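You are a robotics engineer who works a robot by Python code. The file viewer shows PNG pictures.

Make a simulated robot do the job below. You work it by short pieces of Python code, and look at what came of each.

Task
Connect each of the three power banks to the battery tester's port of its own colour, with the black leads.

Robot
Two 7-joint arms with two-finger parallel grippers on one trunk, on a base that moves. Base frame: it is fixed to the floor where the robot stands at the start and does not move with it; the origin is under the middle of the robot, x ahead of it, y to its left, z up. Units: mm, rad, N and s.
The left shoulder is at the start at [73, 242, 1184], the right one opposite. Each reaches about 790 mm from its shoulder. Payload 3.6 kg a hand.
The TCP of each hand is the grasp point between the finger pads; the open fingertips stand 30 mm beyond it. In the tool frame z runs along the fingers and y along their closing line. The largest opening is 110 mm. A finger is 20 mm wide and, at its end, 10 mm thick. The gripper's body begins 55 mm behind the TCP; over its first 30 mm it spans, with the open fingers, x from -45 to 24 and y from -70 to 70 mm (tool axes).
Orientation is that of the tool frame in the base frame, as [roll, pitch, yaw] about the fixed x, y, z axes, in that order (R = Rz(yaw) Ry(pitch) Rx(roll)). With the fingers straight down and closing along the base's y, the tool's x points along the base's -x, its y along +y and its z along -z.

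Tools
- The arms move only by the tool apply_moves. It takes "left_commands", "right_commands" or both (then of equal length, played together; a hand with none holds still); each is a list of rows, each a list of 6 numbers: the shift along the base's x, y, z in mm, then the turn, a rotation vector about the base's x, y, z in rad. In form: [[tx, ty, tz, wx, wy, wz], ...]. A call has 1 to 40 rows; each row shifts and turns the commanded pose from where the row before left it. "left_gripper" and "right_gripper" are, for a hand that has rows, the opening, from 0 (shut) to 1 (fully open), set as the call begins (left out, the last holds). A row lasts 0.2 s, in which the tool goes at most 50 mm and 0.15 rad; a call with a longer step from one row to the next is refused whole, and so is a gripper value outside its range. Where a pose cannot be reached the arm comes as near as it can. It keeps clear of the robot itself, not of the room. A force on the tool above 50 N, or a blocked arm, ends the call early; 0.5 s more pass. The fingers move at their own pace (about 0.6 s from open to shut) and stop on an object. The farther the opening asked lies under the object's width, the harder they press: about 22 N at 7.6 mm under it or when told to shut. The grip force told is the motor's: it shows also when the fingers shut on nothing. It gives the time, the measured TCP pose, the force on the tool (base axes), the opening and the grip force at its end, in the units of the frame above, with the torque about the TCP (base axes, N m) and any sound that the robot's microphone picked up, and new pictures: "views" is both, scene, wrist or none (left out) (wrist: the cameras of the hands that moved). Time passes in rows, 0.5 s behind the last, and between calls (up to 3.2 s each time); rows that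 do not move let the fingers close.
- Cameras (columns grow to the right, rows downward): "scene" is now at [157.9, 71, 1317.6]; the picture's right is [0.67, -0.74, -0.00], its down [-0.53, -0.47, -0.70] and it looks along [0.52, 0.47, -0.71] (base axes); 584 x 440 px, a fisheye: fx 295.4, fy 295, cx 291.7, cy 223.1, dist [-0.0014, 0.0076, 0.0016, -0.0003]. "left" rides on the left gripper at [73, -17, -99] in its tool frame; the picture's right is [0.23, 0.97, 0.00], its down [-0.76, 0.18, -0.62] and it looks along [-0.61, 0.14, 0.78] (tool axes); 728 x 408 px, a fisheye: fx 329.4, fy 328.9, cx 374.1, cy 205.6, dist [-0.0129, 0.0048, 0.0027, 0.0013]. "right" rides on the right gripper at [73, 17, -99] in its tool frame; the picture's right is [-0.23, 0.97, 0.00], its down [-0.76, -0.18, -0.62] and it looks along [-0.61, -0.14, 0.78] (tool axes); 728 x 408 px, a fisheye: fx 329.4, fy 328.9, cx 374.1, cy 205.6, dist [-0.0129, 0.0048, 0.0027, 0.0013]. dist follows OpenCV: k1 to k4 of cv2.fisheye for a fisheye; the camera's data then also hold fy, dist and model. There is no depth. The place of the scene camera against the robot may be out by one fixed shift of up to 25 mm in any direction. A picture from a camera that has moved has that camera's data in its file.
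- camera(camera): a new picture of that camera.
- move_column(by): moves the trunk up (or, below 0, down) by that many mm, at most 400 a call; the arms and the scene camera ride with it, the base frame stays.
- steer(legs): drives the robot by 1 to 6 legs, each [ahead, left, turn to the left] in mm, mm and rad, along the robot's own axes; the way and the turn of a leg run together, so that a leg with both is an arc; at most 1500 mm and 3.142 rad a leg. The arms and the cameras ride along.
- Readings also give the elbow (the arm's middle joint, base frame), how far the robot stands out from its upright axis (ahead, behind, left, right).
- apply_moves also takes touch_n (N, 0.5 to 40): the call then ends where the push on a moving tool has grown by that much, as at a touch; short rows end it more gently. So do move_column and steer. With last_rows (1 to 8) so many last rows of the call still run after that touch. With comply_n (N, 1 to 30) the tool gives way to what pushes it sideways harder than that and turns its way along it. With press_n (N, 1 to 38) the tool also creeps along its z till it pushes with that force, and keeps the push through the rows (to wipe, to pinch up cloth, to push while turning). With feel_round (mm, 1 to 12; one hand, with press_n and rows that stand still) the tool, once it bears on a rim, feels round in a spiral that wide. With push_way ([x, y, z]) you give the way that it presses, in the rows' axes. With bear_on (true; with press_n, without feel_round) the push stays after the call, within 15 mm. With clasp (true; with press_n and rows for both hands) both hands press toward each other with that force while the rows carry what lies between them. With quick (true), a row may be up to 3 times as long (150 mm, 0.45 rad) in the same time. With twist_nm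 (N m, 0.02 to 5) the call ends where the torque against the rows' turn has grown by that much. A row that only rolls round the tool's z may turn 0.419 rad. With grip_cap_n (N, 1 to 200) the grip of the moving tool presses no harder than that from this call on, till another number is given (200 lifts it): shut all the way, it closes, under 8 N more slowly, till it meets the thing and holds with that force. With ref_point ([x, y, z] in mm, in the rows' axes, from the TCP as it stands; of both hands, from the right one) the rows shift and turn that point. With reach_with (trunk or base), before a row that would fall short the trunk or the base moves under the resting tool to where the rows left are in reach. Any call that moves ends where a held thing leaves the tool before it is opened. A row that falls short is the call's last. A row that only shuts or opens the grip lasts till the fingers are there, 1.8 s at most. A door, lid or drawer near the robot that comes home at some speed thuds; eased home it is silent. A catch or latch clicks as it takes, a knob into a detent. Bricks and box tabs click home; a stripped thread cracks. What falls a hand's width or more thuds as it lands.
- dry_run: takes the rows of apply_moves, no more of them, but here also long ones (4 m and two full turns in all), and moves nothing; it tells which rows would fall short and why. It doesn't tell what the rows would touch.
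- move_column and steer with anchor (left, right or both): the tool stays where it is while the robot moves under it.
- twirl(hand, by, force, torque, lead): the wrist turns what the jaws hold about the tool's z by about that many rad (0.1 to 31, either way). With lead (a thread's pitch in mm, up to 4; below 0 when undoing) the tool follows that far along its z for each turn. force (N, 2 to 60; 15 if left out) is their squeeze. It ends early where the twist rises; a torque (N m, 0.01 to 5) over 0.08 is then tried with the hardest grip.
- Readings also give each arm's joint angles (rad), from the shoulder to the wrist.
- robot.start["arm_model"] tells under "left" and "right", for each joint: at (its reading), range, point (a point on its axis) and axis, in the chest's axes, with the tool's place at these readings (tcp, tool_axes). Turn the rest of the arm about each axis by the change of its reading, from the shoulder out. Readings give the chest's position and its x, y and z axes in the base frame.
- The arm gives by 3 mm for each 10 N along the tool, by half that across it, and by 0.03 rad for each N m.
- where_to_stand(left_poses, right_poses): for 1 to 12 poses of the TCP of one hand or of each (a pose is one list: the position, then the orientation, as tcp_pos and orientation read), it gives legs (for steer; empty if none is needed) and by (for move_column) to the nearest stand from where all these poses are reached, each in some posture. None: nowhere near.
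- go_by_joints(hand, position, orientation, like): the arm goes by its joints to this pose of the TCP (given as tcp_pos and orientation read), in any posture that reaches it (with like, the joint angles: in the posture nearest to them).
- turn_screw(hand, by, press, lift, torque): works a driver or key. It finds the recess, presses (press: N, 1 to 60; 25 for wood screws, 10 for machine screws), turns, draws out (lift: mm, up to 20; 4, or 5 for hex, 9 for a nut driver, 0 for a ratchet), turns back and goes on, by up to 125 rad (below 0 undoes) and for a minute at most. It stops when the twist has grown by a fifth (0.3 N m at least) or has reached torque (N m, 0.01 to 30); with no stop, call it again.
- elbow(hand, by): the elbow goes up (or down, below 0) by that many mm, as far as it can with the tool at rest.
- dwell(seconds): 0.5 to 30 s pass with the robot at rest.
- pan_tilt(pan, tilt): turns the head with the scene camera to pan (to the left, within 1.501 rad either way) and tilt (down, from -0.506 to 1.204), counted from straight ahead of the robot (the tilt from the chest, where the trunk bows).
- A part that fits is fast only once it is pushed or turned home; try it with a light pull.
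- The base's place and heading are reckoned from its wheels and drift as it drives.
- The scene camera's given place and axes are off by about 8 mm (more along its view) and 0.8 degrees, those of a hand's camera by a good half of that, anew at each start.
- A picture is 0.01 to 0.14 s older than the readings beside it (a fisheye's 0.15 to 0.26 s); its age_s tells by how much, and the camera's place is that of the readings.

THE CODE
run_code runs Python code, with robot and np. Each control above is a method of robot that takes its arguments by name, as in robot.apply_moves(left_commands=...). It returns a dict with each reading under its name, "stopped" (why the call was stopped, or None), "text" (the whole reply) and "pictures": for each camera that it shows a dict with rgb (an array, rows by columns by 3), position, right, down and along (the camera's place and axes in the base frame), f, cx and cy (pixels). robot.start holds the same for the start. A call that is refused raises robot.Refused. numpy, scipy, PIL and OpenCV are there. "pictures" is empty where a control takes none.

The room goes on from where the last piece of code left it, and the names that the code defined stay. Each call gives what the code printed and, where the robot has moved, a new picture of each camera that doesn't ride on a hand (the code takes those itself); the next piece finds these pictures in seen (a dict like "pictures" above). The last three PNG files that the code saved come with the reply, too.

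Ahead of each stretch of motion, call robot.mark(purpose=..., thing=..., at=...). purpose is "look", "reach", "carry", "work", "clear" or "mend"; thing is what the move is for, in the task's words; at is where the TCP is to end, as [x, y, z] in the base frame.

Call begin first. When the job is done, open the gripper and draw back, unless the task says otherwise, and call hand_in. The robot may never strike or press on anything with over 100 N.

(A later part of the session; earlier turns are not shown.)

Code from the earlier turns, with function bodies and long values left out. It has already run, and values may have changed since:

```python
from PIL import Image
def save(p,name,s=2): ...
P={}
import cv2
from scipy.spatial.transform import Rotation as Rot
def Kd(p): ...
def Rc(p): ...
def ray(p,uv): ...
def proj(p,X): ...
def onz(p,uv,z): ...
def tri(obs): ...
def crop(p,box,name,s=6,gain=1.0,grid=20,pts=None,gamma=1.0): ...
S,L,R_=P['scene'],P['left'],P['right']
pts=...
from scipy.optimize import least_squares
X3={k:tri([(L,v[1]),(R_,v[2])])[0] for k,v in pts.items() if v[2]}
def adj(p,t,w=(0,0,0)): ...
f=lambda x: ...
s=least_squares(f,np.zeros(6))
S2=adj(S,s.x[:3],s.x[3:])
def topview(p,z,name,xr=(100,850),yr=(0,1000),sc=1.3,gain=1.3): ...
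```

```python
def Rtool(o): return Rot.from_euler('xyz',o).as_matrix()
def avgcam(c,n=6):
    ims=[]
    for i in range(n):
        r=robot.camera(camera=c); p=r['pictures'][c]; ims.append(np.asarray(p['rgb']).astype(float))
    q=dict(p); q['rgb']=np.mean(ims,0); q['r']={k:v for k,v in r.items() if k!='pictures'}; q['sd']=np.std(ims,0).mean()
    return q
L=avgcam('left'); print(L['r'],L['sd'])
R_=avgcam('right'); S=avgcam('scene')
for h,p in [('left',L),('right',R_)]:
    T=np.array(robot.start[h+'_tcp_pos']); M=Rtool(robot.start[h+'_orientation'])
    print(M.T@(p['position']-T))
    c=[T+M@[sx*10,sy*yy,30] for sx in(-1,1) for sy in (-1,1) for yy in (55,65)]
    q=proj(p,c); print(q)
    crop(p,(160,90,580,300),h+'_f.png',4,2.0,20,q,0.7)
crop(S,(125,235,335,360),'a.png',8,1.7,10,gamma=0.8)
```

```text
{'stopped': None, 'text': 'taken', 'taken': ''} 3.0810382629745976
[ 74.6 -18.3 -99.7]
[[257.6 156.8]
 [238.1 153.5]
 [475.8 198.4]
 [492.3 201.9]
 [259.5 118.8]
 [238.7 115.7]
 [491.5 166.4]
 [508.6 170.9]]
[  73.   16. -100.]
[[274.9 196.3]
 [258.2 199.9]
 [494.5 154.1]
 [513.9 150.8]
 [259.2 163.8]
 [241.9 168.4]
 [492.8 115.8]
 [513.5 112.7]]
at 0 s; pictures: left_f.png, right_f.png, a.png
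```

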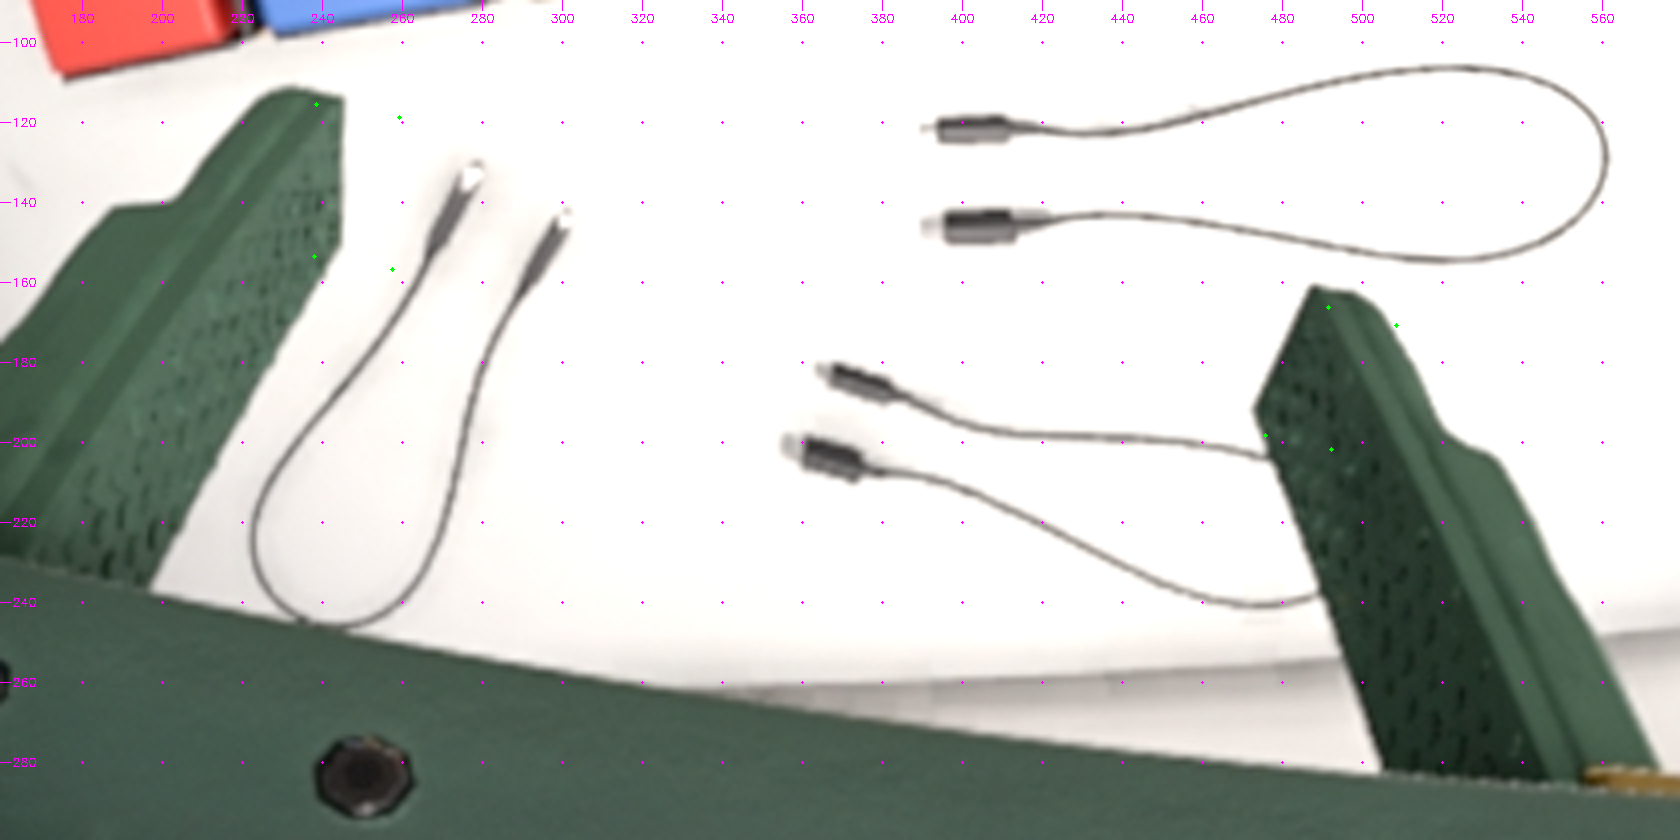

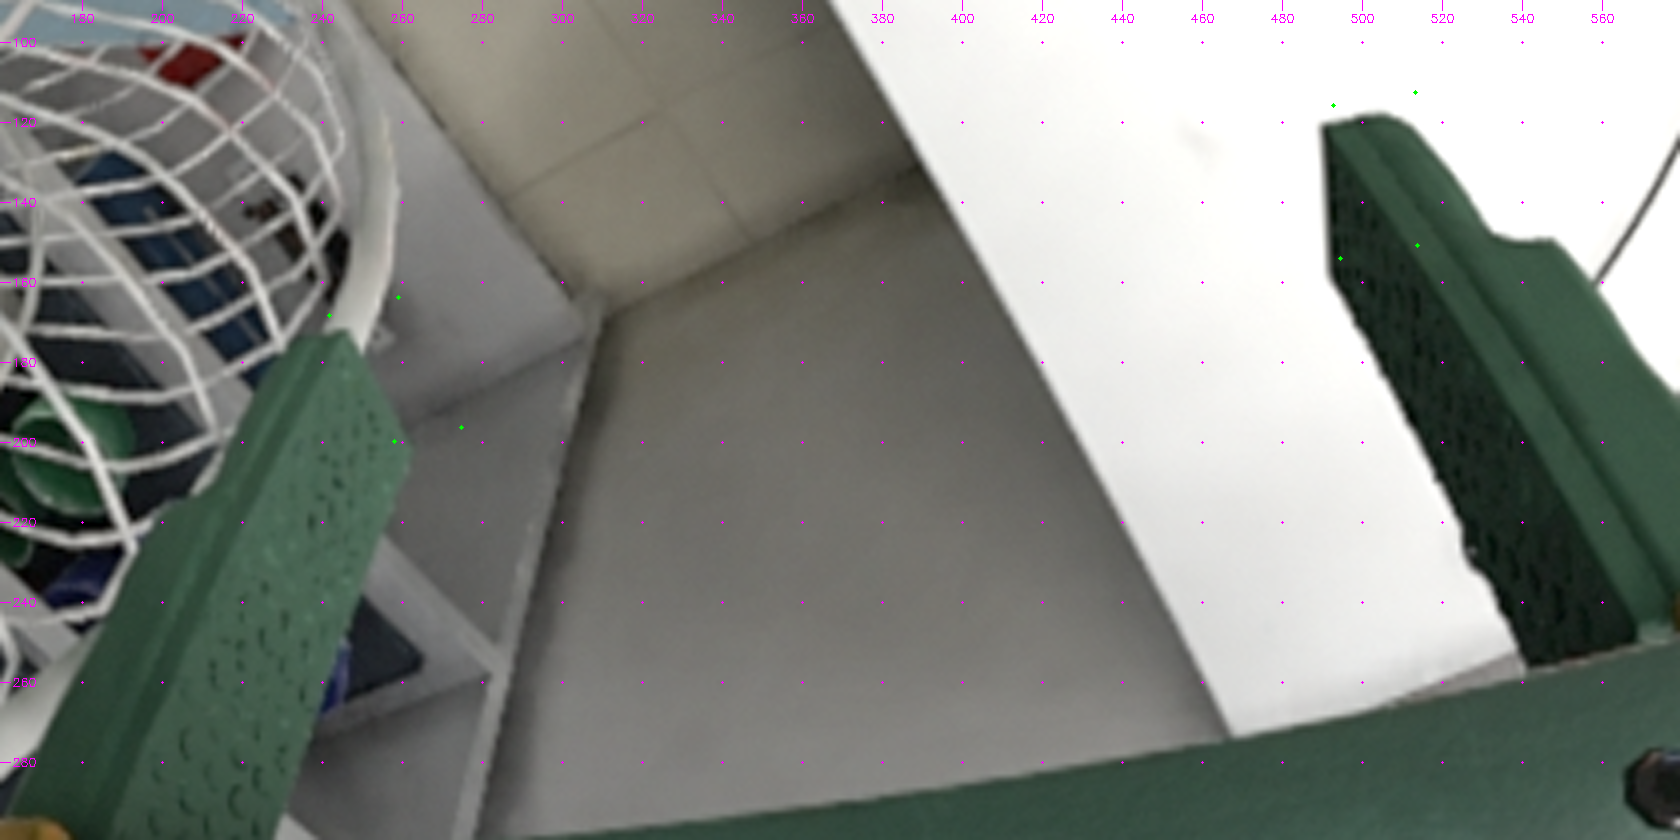

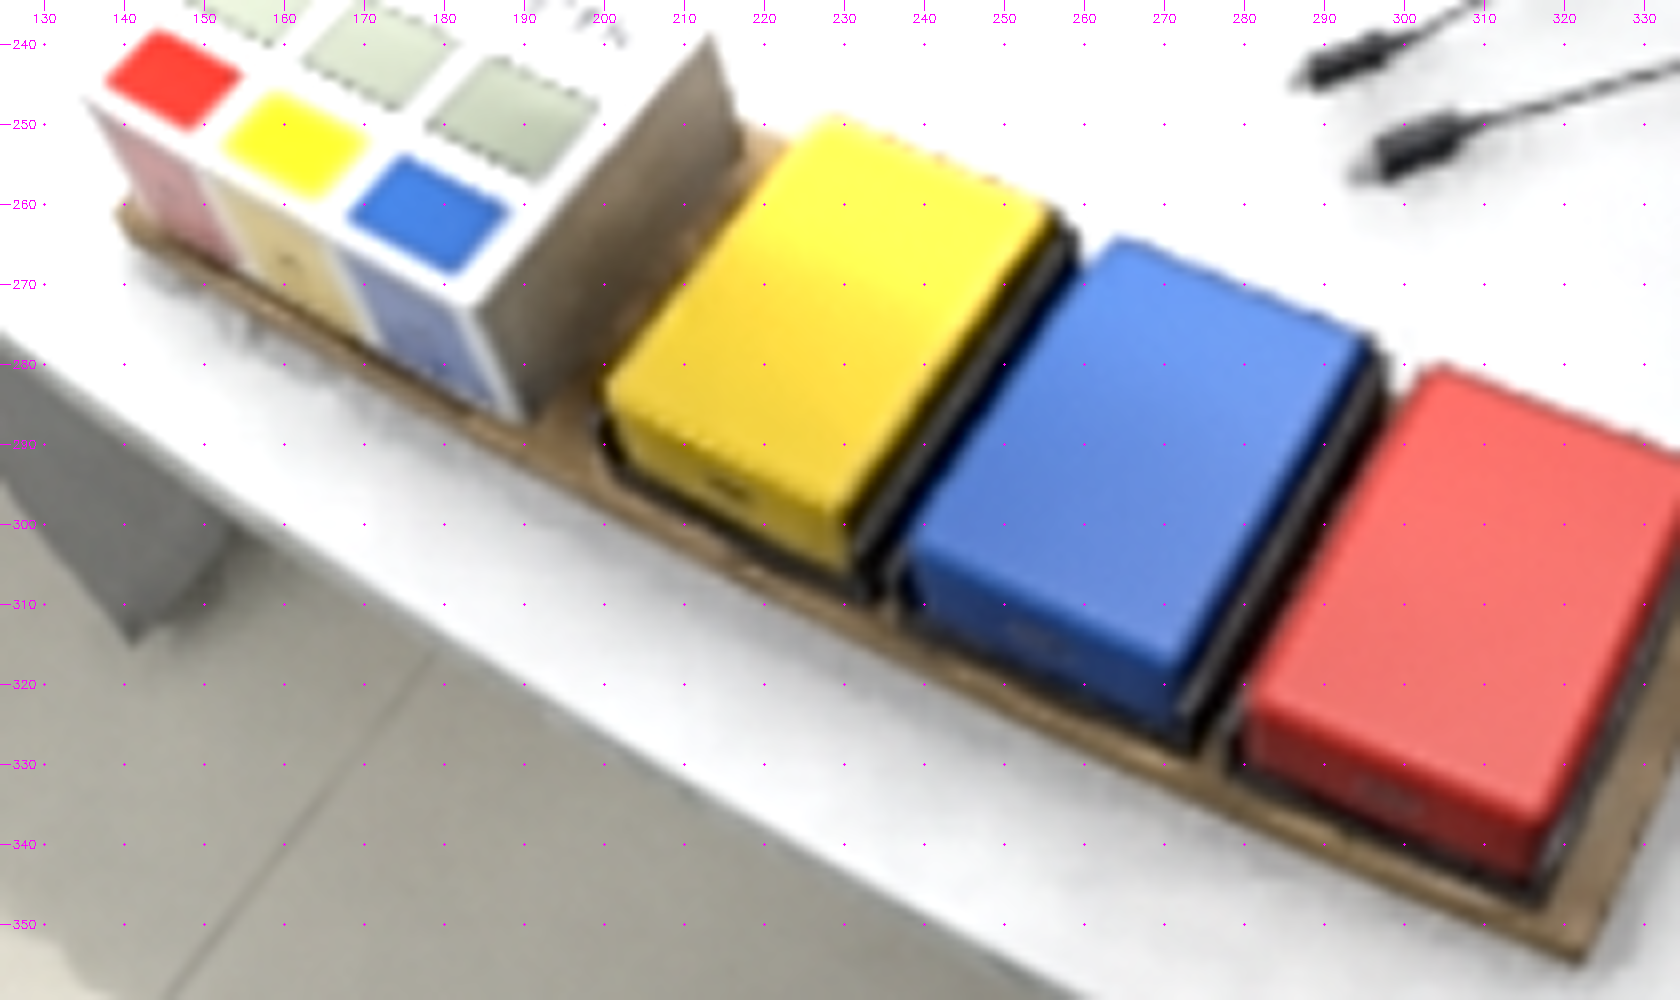

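```python
def orth(M):
    u,s,vt=np.linalg.svd(M); return u@vt
RD=np.diag([-1.,1,-1])
MOUNT={'left':(np.array([73,-17,-99.5]),orth(RD@np.array([[-0.2272,0.9738,0],[0.7619,0.1778,0.6228],[0.6065,0.1415,-0.7824]]).T)),
       'right':(np.array([73,17,-99.5]),orth(RD@np.array([[0.2272,0.9738,0],[0.7619,-0.1778,0.6228],[0.6065,-0.1415,-0.7824]]).T))}
def toolpose(p,h='left'):
    t,M=MOUNT[h]; Rt=Rc(p)@M.T
    return np.array(p['position'])-Rt@t,Rt
def hadj(p,x,h='left'):
    T,Rt=toolpose(p,h)
    return adj(p,Rt@x[:3],Rt@x[3:6])
print(toolpose(L)[0],toolpose(R_,'right')[0])
FT={'left':[((10,-55,30),(245.2,113.7)),((-10,-55,30),(244.7,150)),((10,55,30),(487.5,160.5)),((-10,55,30),(472.5,192))],
    'right':[((10,-55,30),(246,172)),((-10,-55,30),(263,203.5)),((10,55,30),(489.5,120.7)),((-10,55,30),(491.7,158.5))]}
FS=[('left',(-10,55,30),(154.7,146.5)),('left',(10,55,30),(164,141.3)),('left',(-10,-55,30),(188.7,170.5)),('right',(-10,55,30),(395.5,277.7)),('right',(10,55,30),(403,267.7)),('right',(-10,-55,30),(471.3,326.3))]
keys=list(pts)
def res(x):
    l=hadj(L,x[0:6]); r=hadj(R_,x[6:12],'right'); s=adj(S,x[12:15],x[15:18])
    o=[x[0:3]/3,x[3:6]/0.005,x[6:9]/3,x[9:12]/.005,x[12:15]/14,x[15:18]/.008]
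    for h,p,q in [('left',L,l),('right',R_,r)]:
        T,Rt=toolpose(p,h)
        for a,uv in FT[h]: o.append((proj(q,T+Rt@a)-uv)/0.8)
    for h,a,uv in FS:
        T,Rt=toolpose(L if h=='left' else R_,h); o.append((proj(s,T+Rt@a)-uv)/0.8)
    for i,k in enumerate(keys):
        for p,uv in zip((s,l,r),pts[k]):
            if uv: o.append((proj(p,x[18+3*i:21+3*i])-uv)/0.7)
    return np.concatenate(o)
x0=np.r_[np.zeros(18),np.concatenate([tri([(p,u) for p,u in zip((S2,L,R_),pts[k]) if u])[0] for k in keys])]
s=least_squares(res,x0); x=s.x
print(x[0:3],np.degrees(x[3:6]),x[6:9],np.degrees(x[9:12]),x[12:15],np.degrees(x[15:18])); print(s.fun)
for i,k in enumerate(keys): print(k,x[18+3*i:21+3*i])
XL=x[0:6].copy(); XR=x[6:12].copy(); XS=x[12:18].copy()
S2=adj(S,XS[:3],XS[3:]); L2=hadj(L,XL); R2=hadj(R_,XR,'right')
T0=toolpose(L)[0]
for nm,tg,psi in [('A1',(510,348,820),-3.43),('A1',(510,348,820),2.85),('C1',(520,385,820),2.9),('C2',(430,536,820),-1.45),('A3',(592,520,820),-1.8),('Tred',(185,578,850),.28),('Tred back',(60,560,950),.28),('Bred',(290,200,850),.28)]:
    r=robot.dry_run(left_commands=[list(np.array(tg)-T0)+[0,0,psi]]); print(nm,psi,r['text'])
```

```text
[ 325.7  466.1 1129. ] [ 406.6   63.2 1070.3]
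[-2.5  4.   3.4] [-0.2 -0.2  0.3] [-1.1  2.   7.2] [-0.3 -0.2 -0.1] [24.3 13.7 11.5] [-0.5  0.5  0.8]
[ -0.8   1.3   1.1  -0.7  -0.6   0.9  -0.4   0.7   2.4  -1.2  -0.8  -0.3
   1.7   1.    0.8  -1.    1.2   1.8   0.8  -2.4   0.2   1.7   0.1  -0.9
  -1.1   1.8   0.2  -1.4   0.3   0.5  -0.1  -1.1  -0.6   1.5   9.2  -5.
 -15.1   8.1   8.7  -5.9   6.8  -7.7 -12.3  17.9   2.9  -9.3   0.6   0.
   0.2  -1.1   0.4   0.7   0.5  -0.6   0.1  -0.6   0.    0.1   0.2  -0.4
   0.    0.   -0.1  -0.3   0.4   0.1   0.1   0.2   0.1  -0.4   0.9  -0.6
   0.1   0.2   0.   -0.8   0.5   0.3   0.1   0.4   0.2  -0.5  -1.5   0.9
  -0.4  -0.2  -0.    1.1  -1.1   0.9  -0.2   0.4   0.    0.4  -0.1   0.1
  -0.    0.1   0.   -0.    0.   -0.   -0.8   0.8  -0.1   0.9]
A1 [509.1 354.4 790. ]
C1 [520.2 391.4 789.3]
C2 [434.2 537.4 792. ]
A2 [472.5 551.  792.2]
C3 [553.6 523.9 789.9]
A3 [593.1 520.8 792.2]
redBR [447.  213.3 840.8]
yelBL [375.6 451.2 842.6]
testBR [368.  486.  859.5]
testBL [321.3 631.9 867.2]
redFR [351.8 185.4 842.2]
A1 -3.43 every row is in reach
A1 2.85 left hand would fall short: row 1 (row 1: joint 2, 7 at its end (1 is at the shoulder); short by 47.0 mm and 0.349 rad; another posture of the arm reaches the last pose; with reach_with the robot looks for a place from which the rows are in reach)
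C1 2.9 left hand would fall short: row 1 (row 1: joint 2, 7 at its end (1 is at the shoulder); short by 32.0 mm and 0.244 rad; another posture of the arm reaches the last pose; with reach_with the robot looks for a place from which the rows are in reach)
C2 -1.45 every row is in reach
A3 -1.8 left hand would fall short: row 1 (row 1: the arm is stretched; short by 15.0 mm and 0.07 rad; the last pose is in reach with the trunk moved by -150.0 mm; with reach_with the robot looks for a place from which the rows are in reach)
Tred 0.28 every row is in reach
Tred back 0.28 every row is in reach
Bred 0.28 every row is in reach
at 0 s; pictures: scene
```

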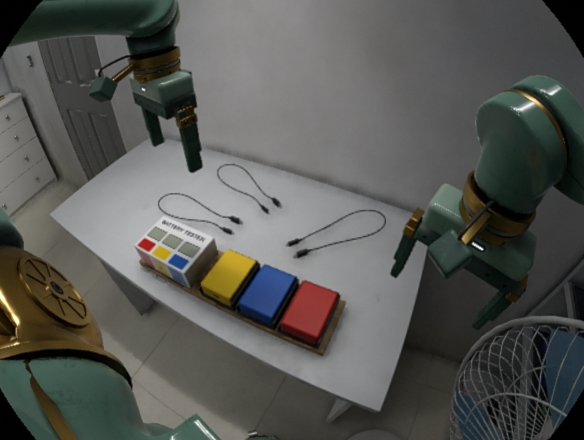

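```python
FS=[(h,(-a[0],a[1],a[2]),uv) for h,a,uv in FS]
s=least_squares(res,x0); x=s.x
print(x[0:3],np.degrees(x[3:6]),x[6:9],np.degrees(x[9:12]),x[12:15],np.degrees(x[15:18])); print(s.fun)
for i,k in enumerate(keys): print(k,x[18+3*i:21+3*i])
XL=x[0:6].copy(); XR=x[6:12].copy(); XS=x[12:18].copy()
S2=adj(S,XS[:3],XS[3:]); L2=hadj(L,XL); R2=hadj(R_,XR,'right')
topview(L2,794,'t.png',(380,800),(220,820),2.5)
crop(L,(370,0,530,95),'a.png',10,1.0,10)
crop(S,(125,205,225,295),'b.png',12,1.2,10)
```

```text
[-2.8  3.9  3.2] [-0.3 -0.   0.4] [-1.4  2.   7. ] [-0.4 -0.1 -0.1] [12.4 15.9  9. ] [-0.5 -0.2  0.2]
[-0.9  1.3  1.1 -1.2 -0.2  1.3 -0.5  0.7  2.3 -1.2 -0.3 -0.3  0.9  1.1
  0.6 -1.  -0.4  0.5  0.8 -1.9  0.2  2.2  0.  -1.3 -1.1  1.5  0.3 -1.3
  0.4  0.6 -0.1 -1.  -0.6  1.6 -0.4 -0.1  0.6  0.  -1.4 -0.2  0.9  0.4
  0.7  0.1 -1.1 -0.7  0.5  0.   0.1 -0.9  0.3  0.5  0.3 -0.4  0.1 -0.4
 -0.   0.   0.  -0.1 -0.   0.1 -0.1 -0.1  0.1  0.4  0.   0.3  0.2 -0.2
  0.4  0.   0.   0.4  0.  -0.5 -0.1  1.  -0.   0.7  0.2 -0.2 -0.7 -0.2
 -0.1 -0.2 -0.3  0.3 -0.5  0.5 -0.1  0.3  0.   0.1  0.4 -0.3  0.1 -0.2
  0.2 -0.1  0.  -0.1  0.3 -0.3  0.1 -0.3]
A1 [508.4 354.6 789.3]
C1 [519.6 391.6 788.7]
C2 [433.7 537.8 791.8]
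A2 [472.1 551.4 791.9]
C3 [553.3 524.1 789.5]
A3 [592.8 520.9 791.8]
redBR [446.1 213.7 839.6]
yelBL [374.8 451.7 842.4]
testBR [367.2 486.4 859.6]
testBL [321.2 633.1 866.4]
redFR [349.5 186.  841.3]
at 0 s; pictures: t.png, a.png, b.png
```

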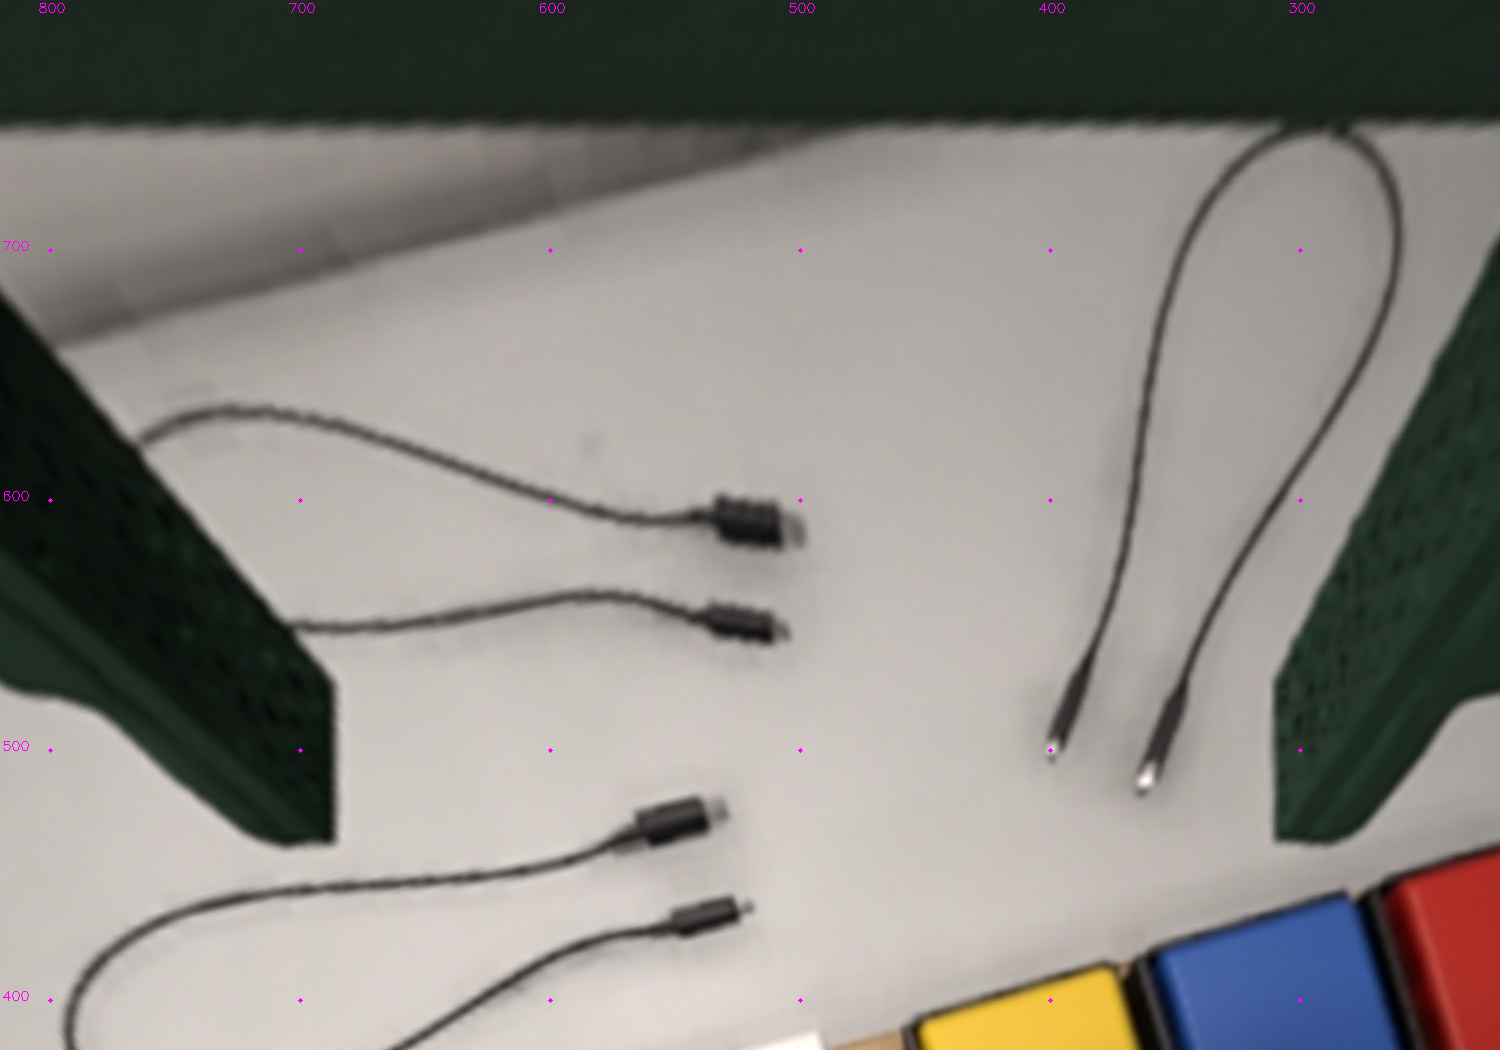

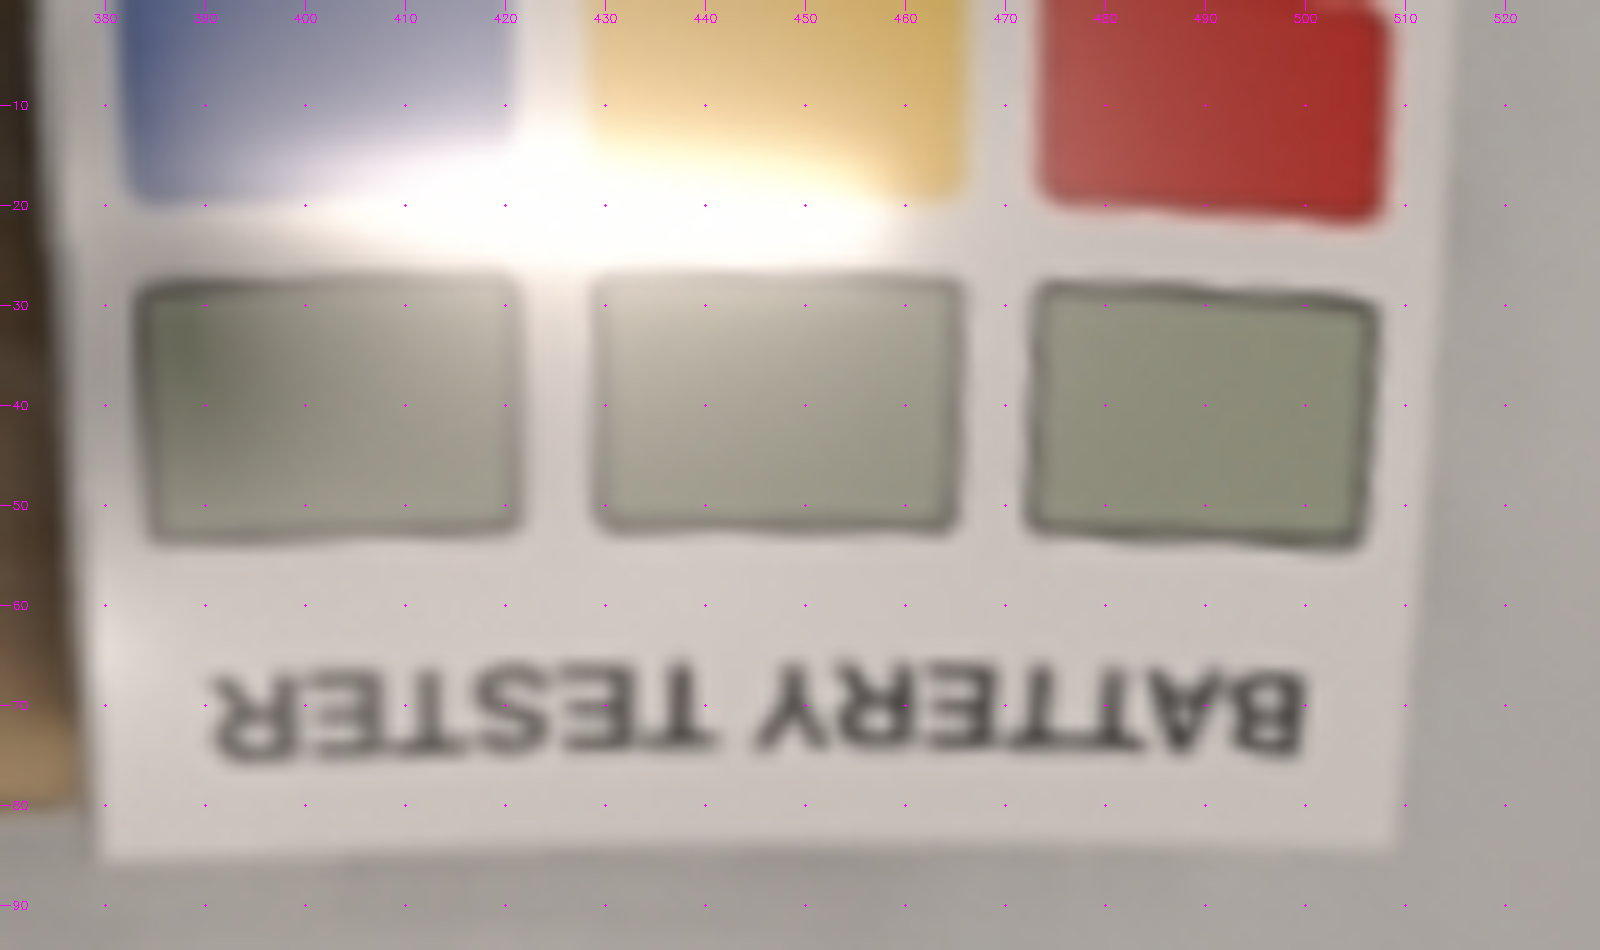

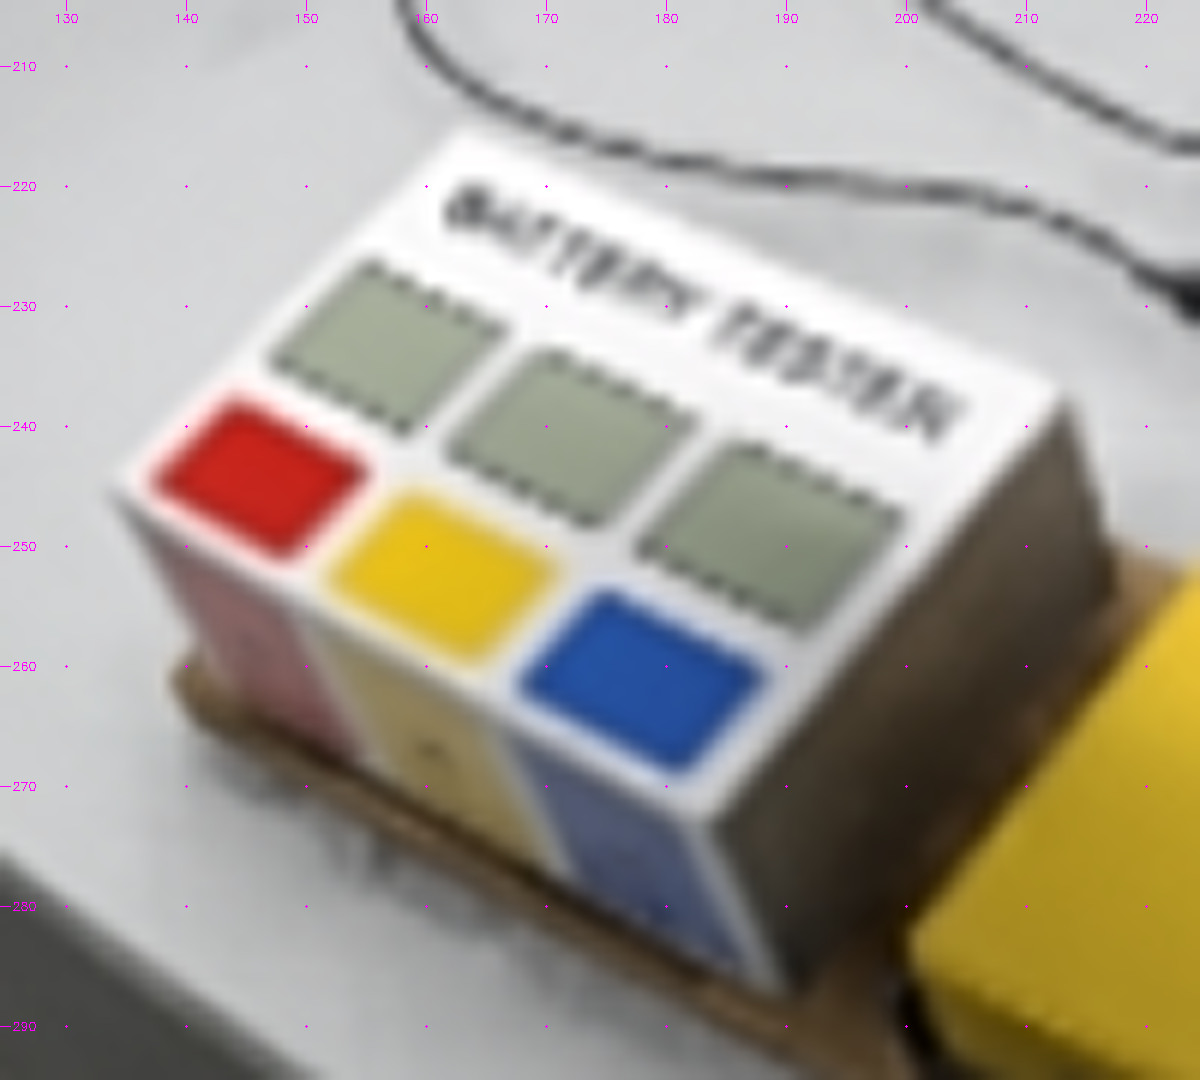

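```python
def virt(p,X,half=30,n=400,up=(0,0,1),gain=1.3,gamma=0.7):
    o=np.array(p['position']); d=np.array(X)-o; d/=np.linalg.norm(d)
    r=np.cross(d,up); r/=np.linalg.norm(r); dn=np.cross(d,r)
    g=np.linspace(-half,half,n); U,V=np.meshgrid(g,g)
    Q=np.array(X)+U[...,None]*r+V[...,None]*dn
    uv=proj(p,Q.reshape(-1,3)).reshape(n,n,2).astype('float32')
    a=(255*np.clip(np.asarray(p['rgb'])*gain/255,0,1)**gamma).astype('float32')
    return np.clip(cv2.remap(a,uv[...,0],uv[...,1],cv2.INTER_CUBIC),0,255).astype('uint8')
XX={k:x[18+3*i:21+3*i] for i,k in enumerate(keys)}
im=np.vstack([np.hstack([virt(p,XX[k],30,300) for k in ['A1','C1','A2','C2','A3','C3']]) for p in (S2,L2,R2)])
Image.fromarray(im).save('a.png')
```

```text
at 0 s; pictures: a.png
```

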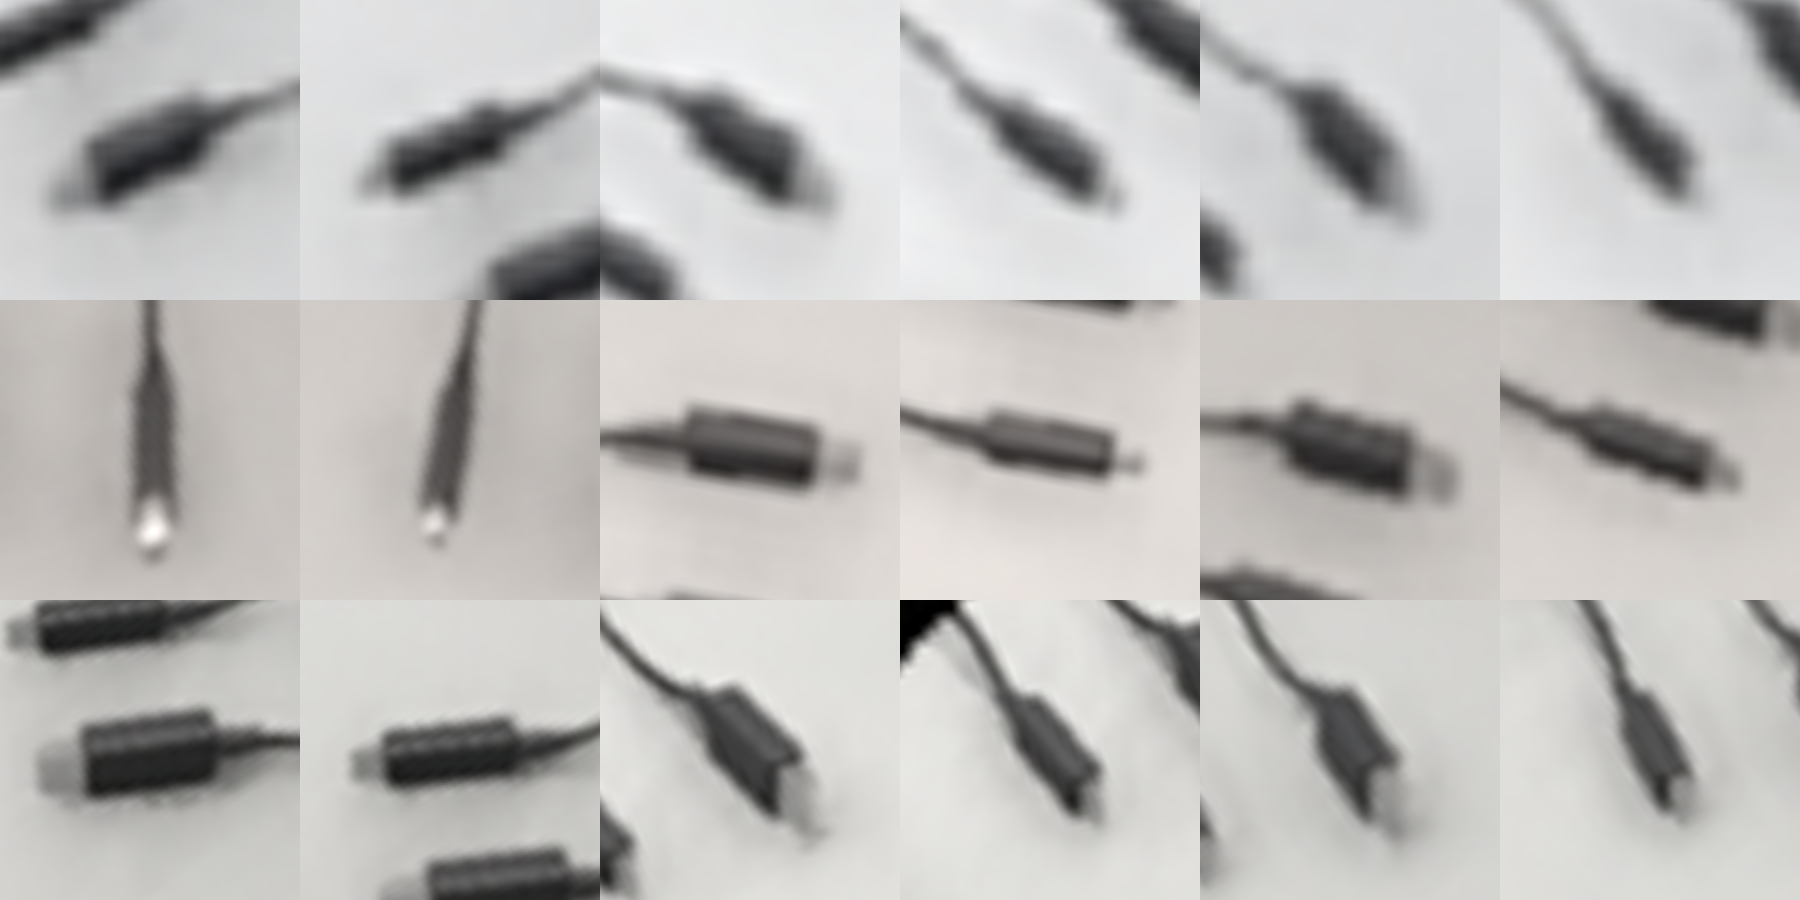

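```python
TP={'d1a':[(155.3,225.7),(506,54.5)],'d1b':[(167,231.5),(472,53)],'d1c':[(158,241.3),(473,27.5)],'d1d':[(146.7,234.7),(507.7,29.5)],
'd2a':[(169.8,233),(465.3,53)],'d2b':[(182.7,239.3),(428.7,53)],'d2c':[(174,249),(428.3,26.7)],'d2d':[(161.3,242.3),(466,27.3)],
'd3a':[(186.3,240.8),(422,53)],'d3b':[(200.2,247.5),(384.2,54.3)],'d3c':[(191.3,257.8),(382.7,28)],'d3d':[(177,250.3),(421.7,26.8)]}
for k,v in TP.items(): print(k,tri([(S2,v[0]),(L2,v[1])]))
for k,uv in [('FL',(133.3,245.7)),('FR',(183.7,272.7))]: print(k,onz(S2,uv,864))
for k,uv in [('yFL',(200,283)),('yFR',(228.3,298.5)),('bFL',(237.5,302)),('bFR',(271,317.5)),('rFL',(280.5,322)),('rFR',(317,337))]: print(k,onz(S2,uv,841))
for k,uv in [('tabL',(50,215)),('tabR',(380,411)),('boardFR',(322,355))]: print(k,onz(S2,uv,784))
```

```text
d1a (array([288.6, 617.1, 863.7]), [0.2, 0.2])
d1b (array([299.9, 577.1, 864.6]), [0.6, 0.6])
d1c (array([270.5, 570.1, 861.4]), [1.5, 1.5])
d1d (array([259.4, 609.6, 861.6]), [0.5, 0.5])
d2a (array([302.8, 570.4, 862.2]), [0.4, 0.4])
d2b (array([314.2, 530.3, 863.1]), [0.9, 0.9])
d2c (array([285.1, 521.8, 862.5]), [1.1, 1.1])
d2d (array([273.8, 562.4, 860.8]), [0.5, 0.5])
d3a (array([317.7, 523.6, 859.9]), [0.0, 0.0])
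d3b (array([328.7, 483.4, 861.5]), [0.6, 0.6])
d3c (array([299.2, 475. , 861.1]), [1.0, 1.0])
d3d (array([287.8, 515.1, 861.1]), [0.6, 0.6])
FL [217.6 601.6 864. ]
FR [264.2 453.2 864. ]
yFL [278.8 425.7 841. ]
yFR [296.6 357.5 841. ]
bFL [303.9 339.2 841. ]
bFR [324.3 270.9 841. ]
rFL [329.3 252.2 841. ]
rFR [350.2 184.8 841. ]
tabL [  37.6 1075.9  784. ]
tabR [327.6  12.2 784. ]
boardFR [348.3 164.9 784. ]
at 0 s; pictures: none, as the robot has not moved
```

```python
TH=0.28
N=np.array([np.cos(TH),np.sin(TH),0]);U=np.array([-np.sin(TH),np.cos(TH),0]);Z=np.array([0,0,1.])
B=np.array([N,U,Z]).T
for q in [(217.6,601.6,0),(264.2,453.2,0),(278.8,425.7,0),(350.2,184.8,0),(37.6,1075.9,0),(327.6,12.2,0),(348.3,164.9,0),(0,0,0),(73,242,0),(73,-242,0)]: print(np.array(q)@B)
def front(p,n0,ur,zr,sc=4,gain=1.5,gamma=0.7,st=20):
    us=np.arange(ur[1],ur[0],-1/sc); zs=np.arange(zr[1],zr[0],-1/sc)
    Uu,Zz=np.meshgrid(us,zs)
    uv=proj(p,np.c_[np.full(Uu.size,n0),Uu.ravel(),Zz.ravel()]@B.T).reshape(*Uu.shape,2).astype('float32')
    a=(255*np.clip(np.asarray(p['rgb'])*gain/255,0,1)**gamma).astype('float32')
    im=np.clip(cv2.remap(a,uv[...,0],uv[...,1],cv2.INTER_CUBIC),0,255).astype('uint8')
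    for z in range((int(zr[0])//st+1)*st,int(zr[1]),st):
        cv2.putText(im,str(z),(2,int((zr[1]-z)*sc)+4),0,0.4,(255,0,255),1)
        for u in range((int(ur[0])//st+1)*st,int(ur[1]),st): cv2.circle(im,(int((ur[1]-u)*sc),int((zr[1]-z)*sc)),1,(255,0,255),-1)
    for u in range((int(ur[0])//st+1)*st,int(ur[1]),st): cv2.putText(im,str(u),(int((ur[1]-u)*sc)-12,12),0,0.4,(255,0,255),1)
    return im
S=avgcam('scene',16); S2=adj(S,XS[:3],XS[3:])
Image.fromarray(front(S2,378,(350,530),(780,875),8,2)).save('a.png')
Image.fromarray(front(S2,384,(70,345),(785,855),6,2.5)).save('b.png')
```

```text
[375.4 518.    0. ]
[379.2 362.5   0. ]
[385.6 332.1   0. ]
[387.6  80.8   0. ]
[ 333.5 1023.6    0. ]
[318.2 -78.8   0. ]
[380.3  62.2   0. ]
[0. 0. 0.]
[137.  212.4   0. ]
[   3.3 -252.7    0. ]
at 0 s; pictures: a.png, b.png
```

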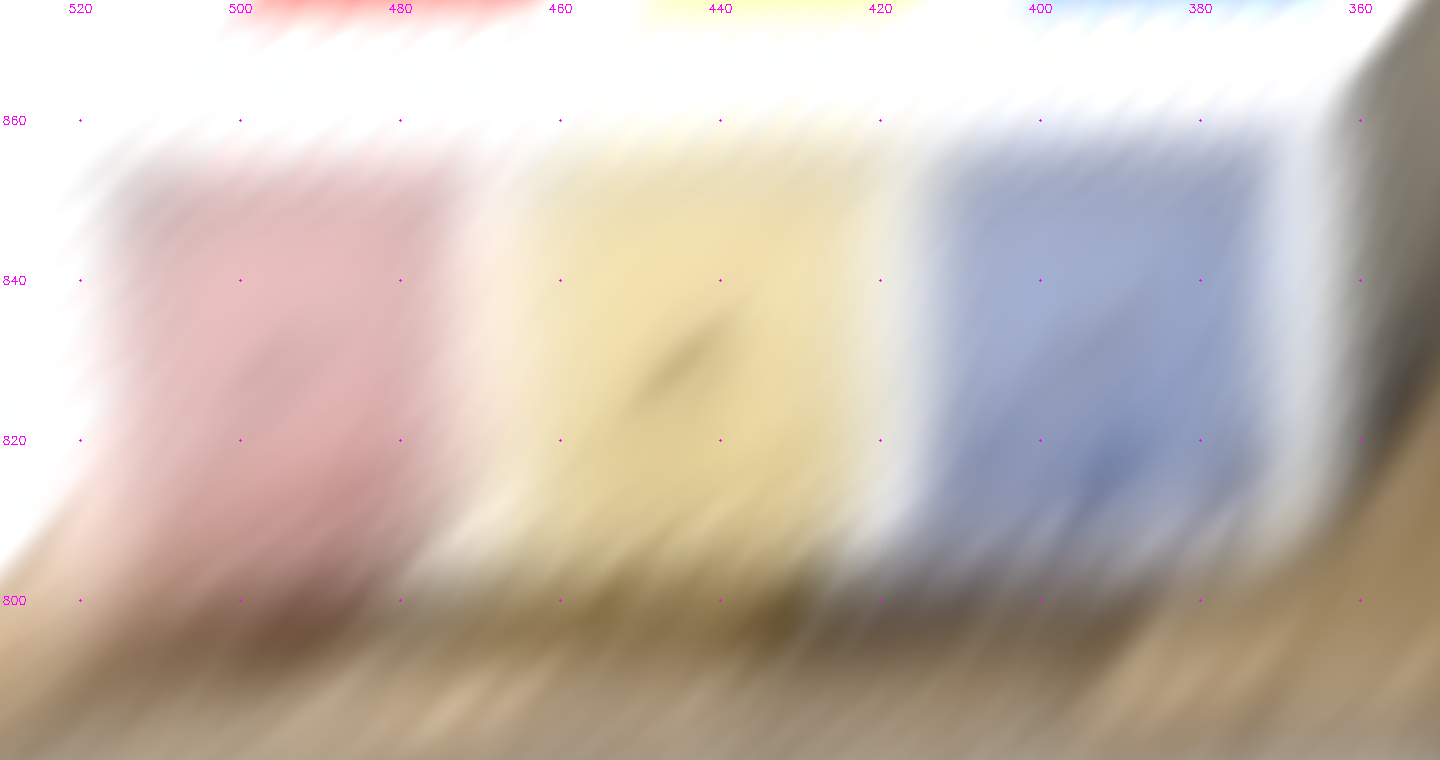

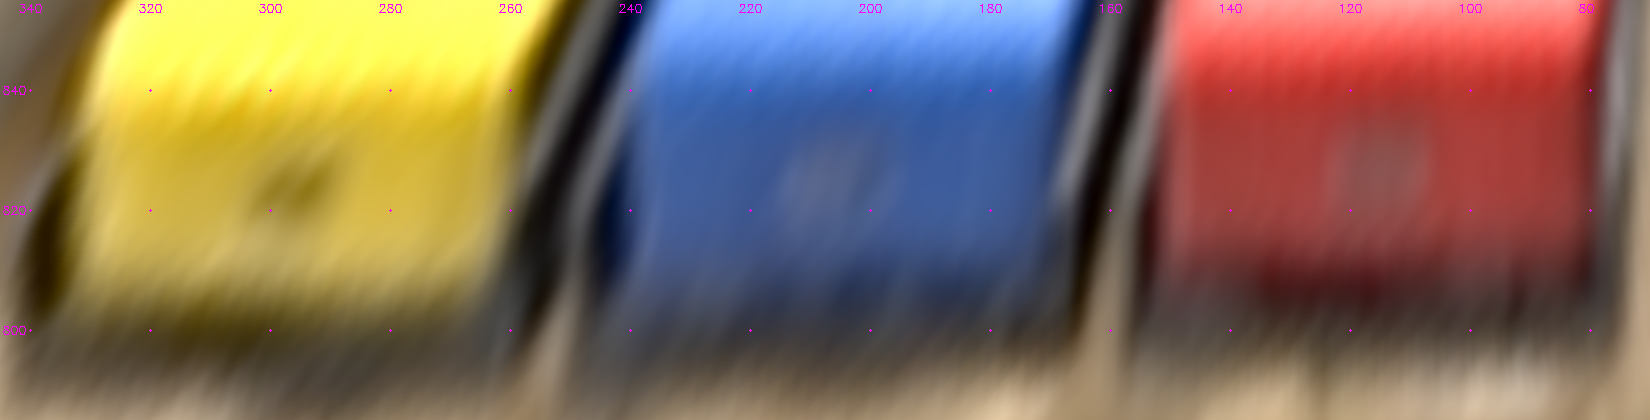

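```python
from scipy.interpolate import CubicSpline, PchipInterpolator
def Rpsi(psi): return Rot.from_rotvec([0,0,psi]).as_matrix()@RD
ST={'psi':0.0}
def now():
    p=robot.camera(camera='left')['pictures']['left']
    T,Rt=toolpose(p)
    a=np.arctan2(-Rt[1,0],-Rt[0,0]); a+=2*np.pi*np.round((ST['psi']-a)/(2*np.pi)); ST['psi']=a
    return T,Rt,a
def plan(wps,vmax=40,wmax=0.145,ramp=2):
    # wps: list of (x,y,z,psi); smooth path from the present pose, fingers down
    T,Rt,a=now()
    W=np.vstack([np.r_[T,a]]+[np.array(w,float) for w in wps])
    cost=lambda D: np.maximum(np.linalg.norm(D[:,:3],axis=1)/vmax,np.abs(D[:,3])/wmax)
    t=np.r_[0,np.cumsum(np.maximum(cost(np.diff(W,axis=0)),1e-3)**0.7)]
    F=PchipInterpolator(t,W)(np.linspace(0,t[-1],2000))
    c=np.r_[0,np.cumsum(cost(np.diff(F,axis=0))+1e-9)]
    n=1
    while True:
        v=np.array([min(1,(i+1)/(ramp+1),(n-i)/(ramp+1)) for i in range(n)])
        if v.sum()>=c[-1]: break
        n+=1
    cs=np.r_[0,np.cumsum(v)]/v.sum()*c[-1]
    Q=np.array([np.interp(cs,c,F[:,j]) for j in range(4)]).T
    e=Rot.from_matrix(Rt@Rpsi(a).T).as_rotvec()
    Rs=[Rot.from_rotvec(e*(1-k/c[-1])).as_matrix()@Rpsi(q[3]) for k,q in zip(cs,Q)]
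    return [list(map(float,np.r_[Q[i+1,:3]-Q[i,:3],Rot.from_matrix(Rs[i+1]@Rs[i].T).as_rotvec()])) for i in range(n)],W[-1]
def brief(r):
    print({k:r[k] for k in ['stopped','time','left_tcp_pos','left_orientation','left_contact_force','left_moment','left_width','left_gripper_force','left_joint angles','left_elbow'] if k in r})
    ex={k:v for k,v in r.items() if k not in robot.start}
    if ex: print(ex)
def go(wps,grip=None,vmax=40,wmax=0.145,**kw):
    rows,end=plan(wps,vmax,wmax)
    assert len(rows)<=40,len(rows)
    if grip is not None: kw['left_gripper']=grip/110
    r=robot.apply_moves(left_commands=rows,**kw); ST['psi']=end[3]; brief(r)
    T,Rt,a=now(); print('at',T,round(a,4),'err',T-end[:3],'tilt mrad',1000*Rt[:2,2])
    return r
def dry(wps):
    rows,end=plan(wps); print(len(rows),robot.dry_run(left_commands=rows)['text'])
w=[(511,353.5,880,-3.517)]
dry(w)
robot.mark(purpose='reach',thing='wide plug of the first black lead',at=[511,353.5,825])
r=go(w,grip=34)
V={}
V['h1']=avgcam('left'); save(V['h1'],'left.png')
```

```text
27 every row is in reach
{'stopped': None, 'time': 6.2, 'left_tcp_pos': [510.4, 354.3, 879.9], 'left_orientation': [-3.142, 0.002, -0.371], 'left_contact_force': [0.6, -0.1, 0.6], 'left_moment': [-0.01, -0.02, -0.02], 'left_width': 34.5, 'left_gripper_force': 0.1, 'left_joint angles': [-1.121, 2.313, 0.712, 1.566, 2.128, -1.121, -2.642], 'left_elbow': [292.7, 458.5, 1230.5]}
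{"left joints allow a turn about the tool's z of": [0.349, -5.934]}
at [511.1 355.2 880.1] -3.5144 err [0.1 1.7 0.1] tilt mrad [-2.6  2.7]
at 6 s; pictures: scene, left.png
```

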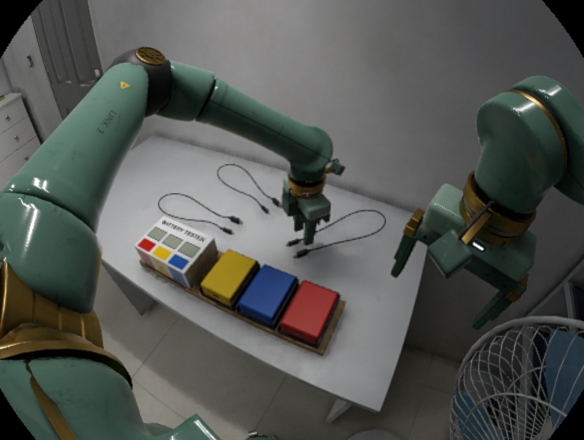

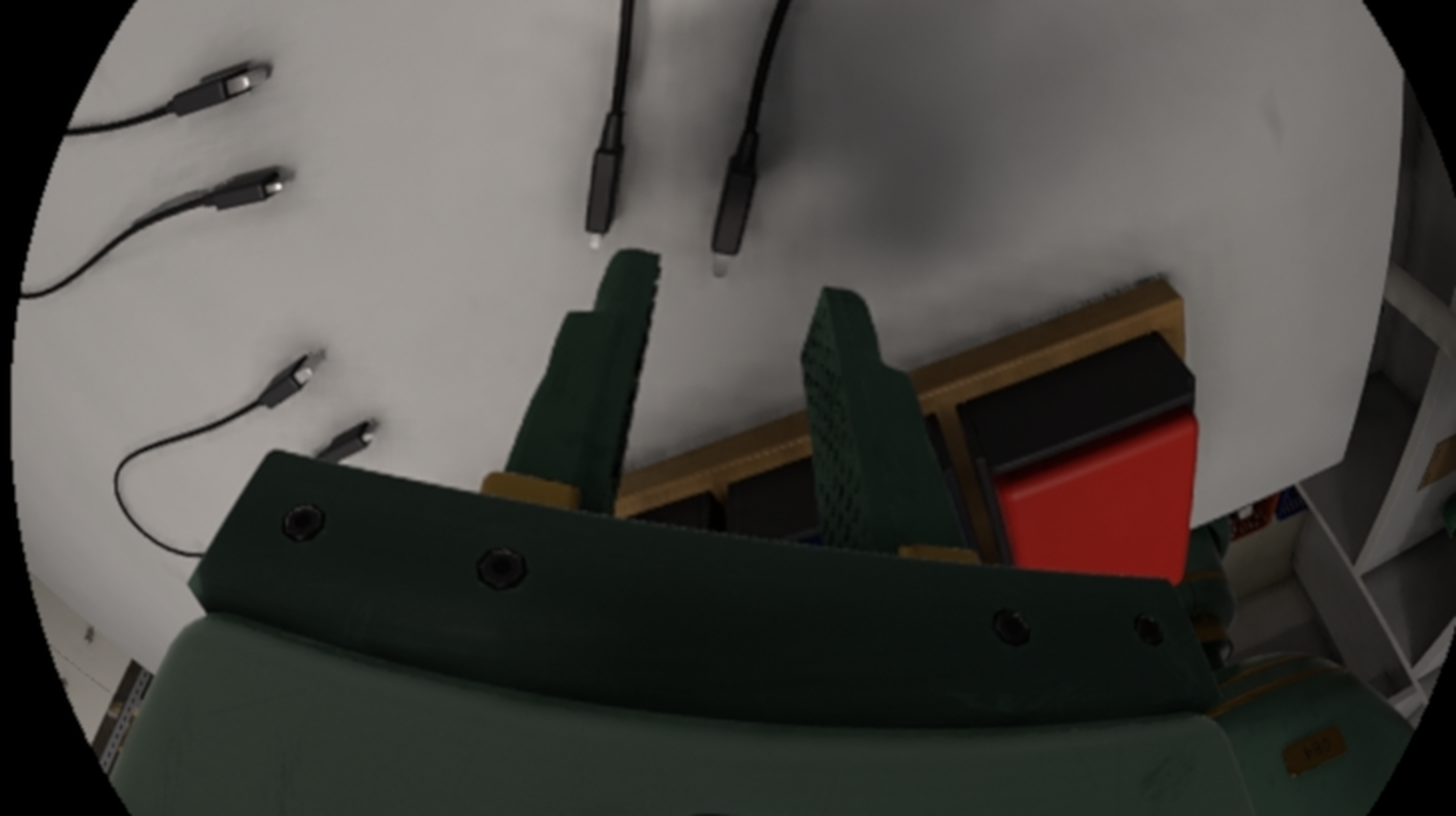

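```python
p=V['h1']=avgcam('left',12)
crop(p,(280,45,450,200),'a.png',7,2.0,10,gamma=0.7)
q=hadj(p,XL)
im=np.vstack([np.hstack([virt(q,XX[k]+[0,-8,0],30,500,gain=1.8) for k in ks]) for ks in (['A2','C2'],['A3','C3'])])
Image.fromarray(im).save('b.png')
crop(p,(60,15,210,240),'c.png',6,1.8,10,gamma=0.7,pts=proj(q,[XX[k] for k in ['A2','C2','A3','C3']]))
print(proj(q,[XX['A1'],XX['C1']]))
```

```text
[[369.8 107.2]
 [306.6 100.1]]
at 6 s; pictures: a.png, b.png, c.png
```

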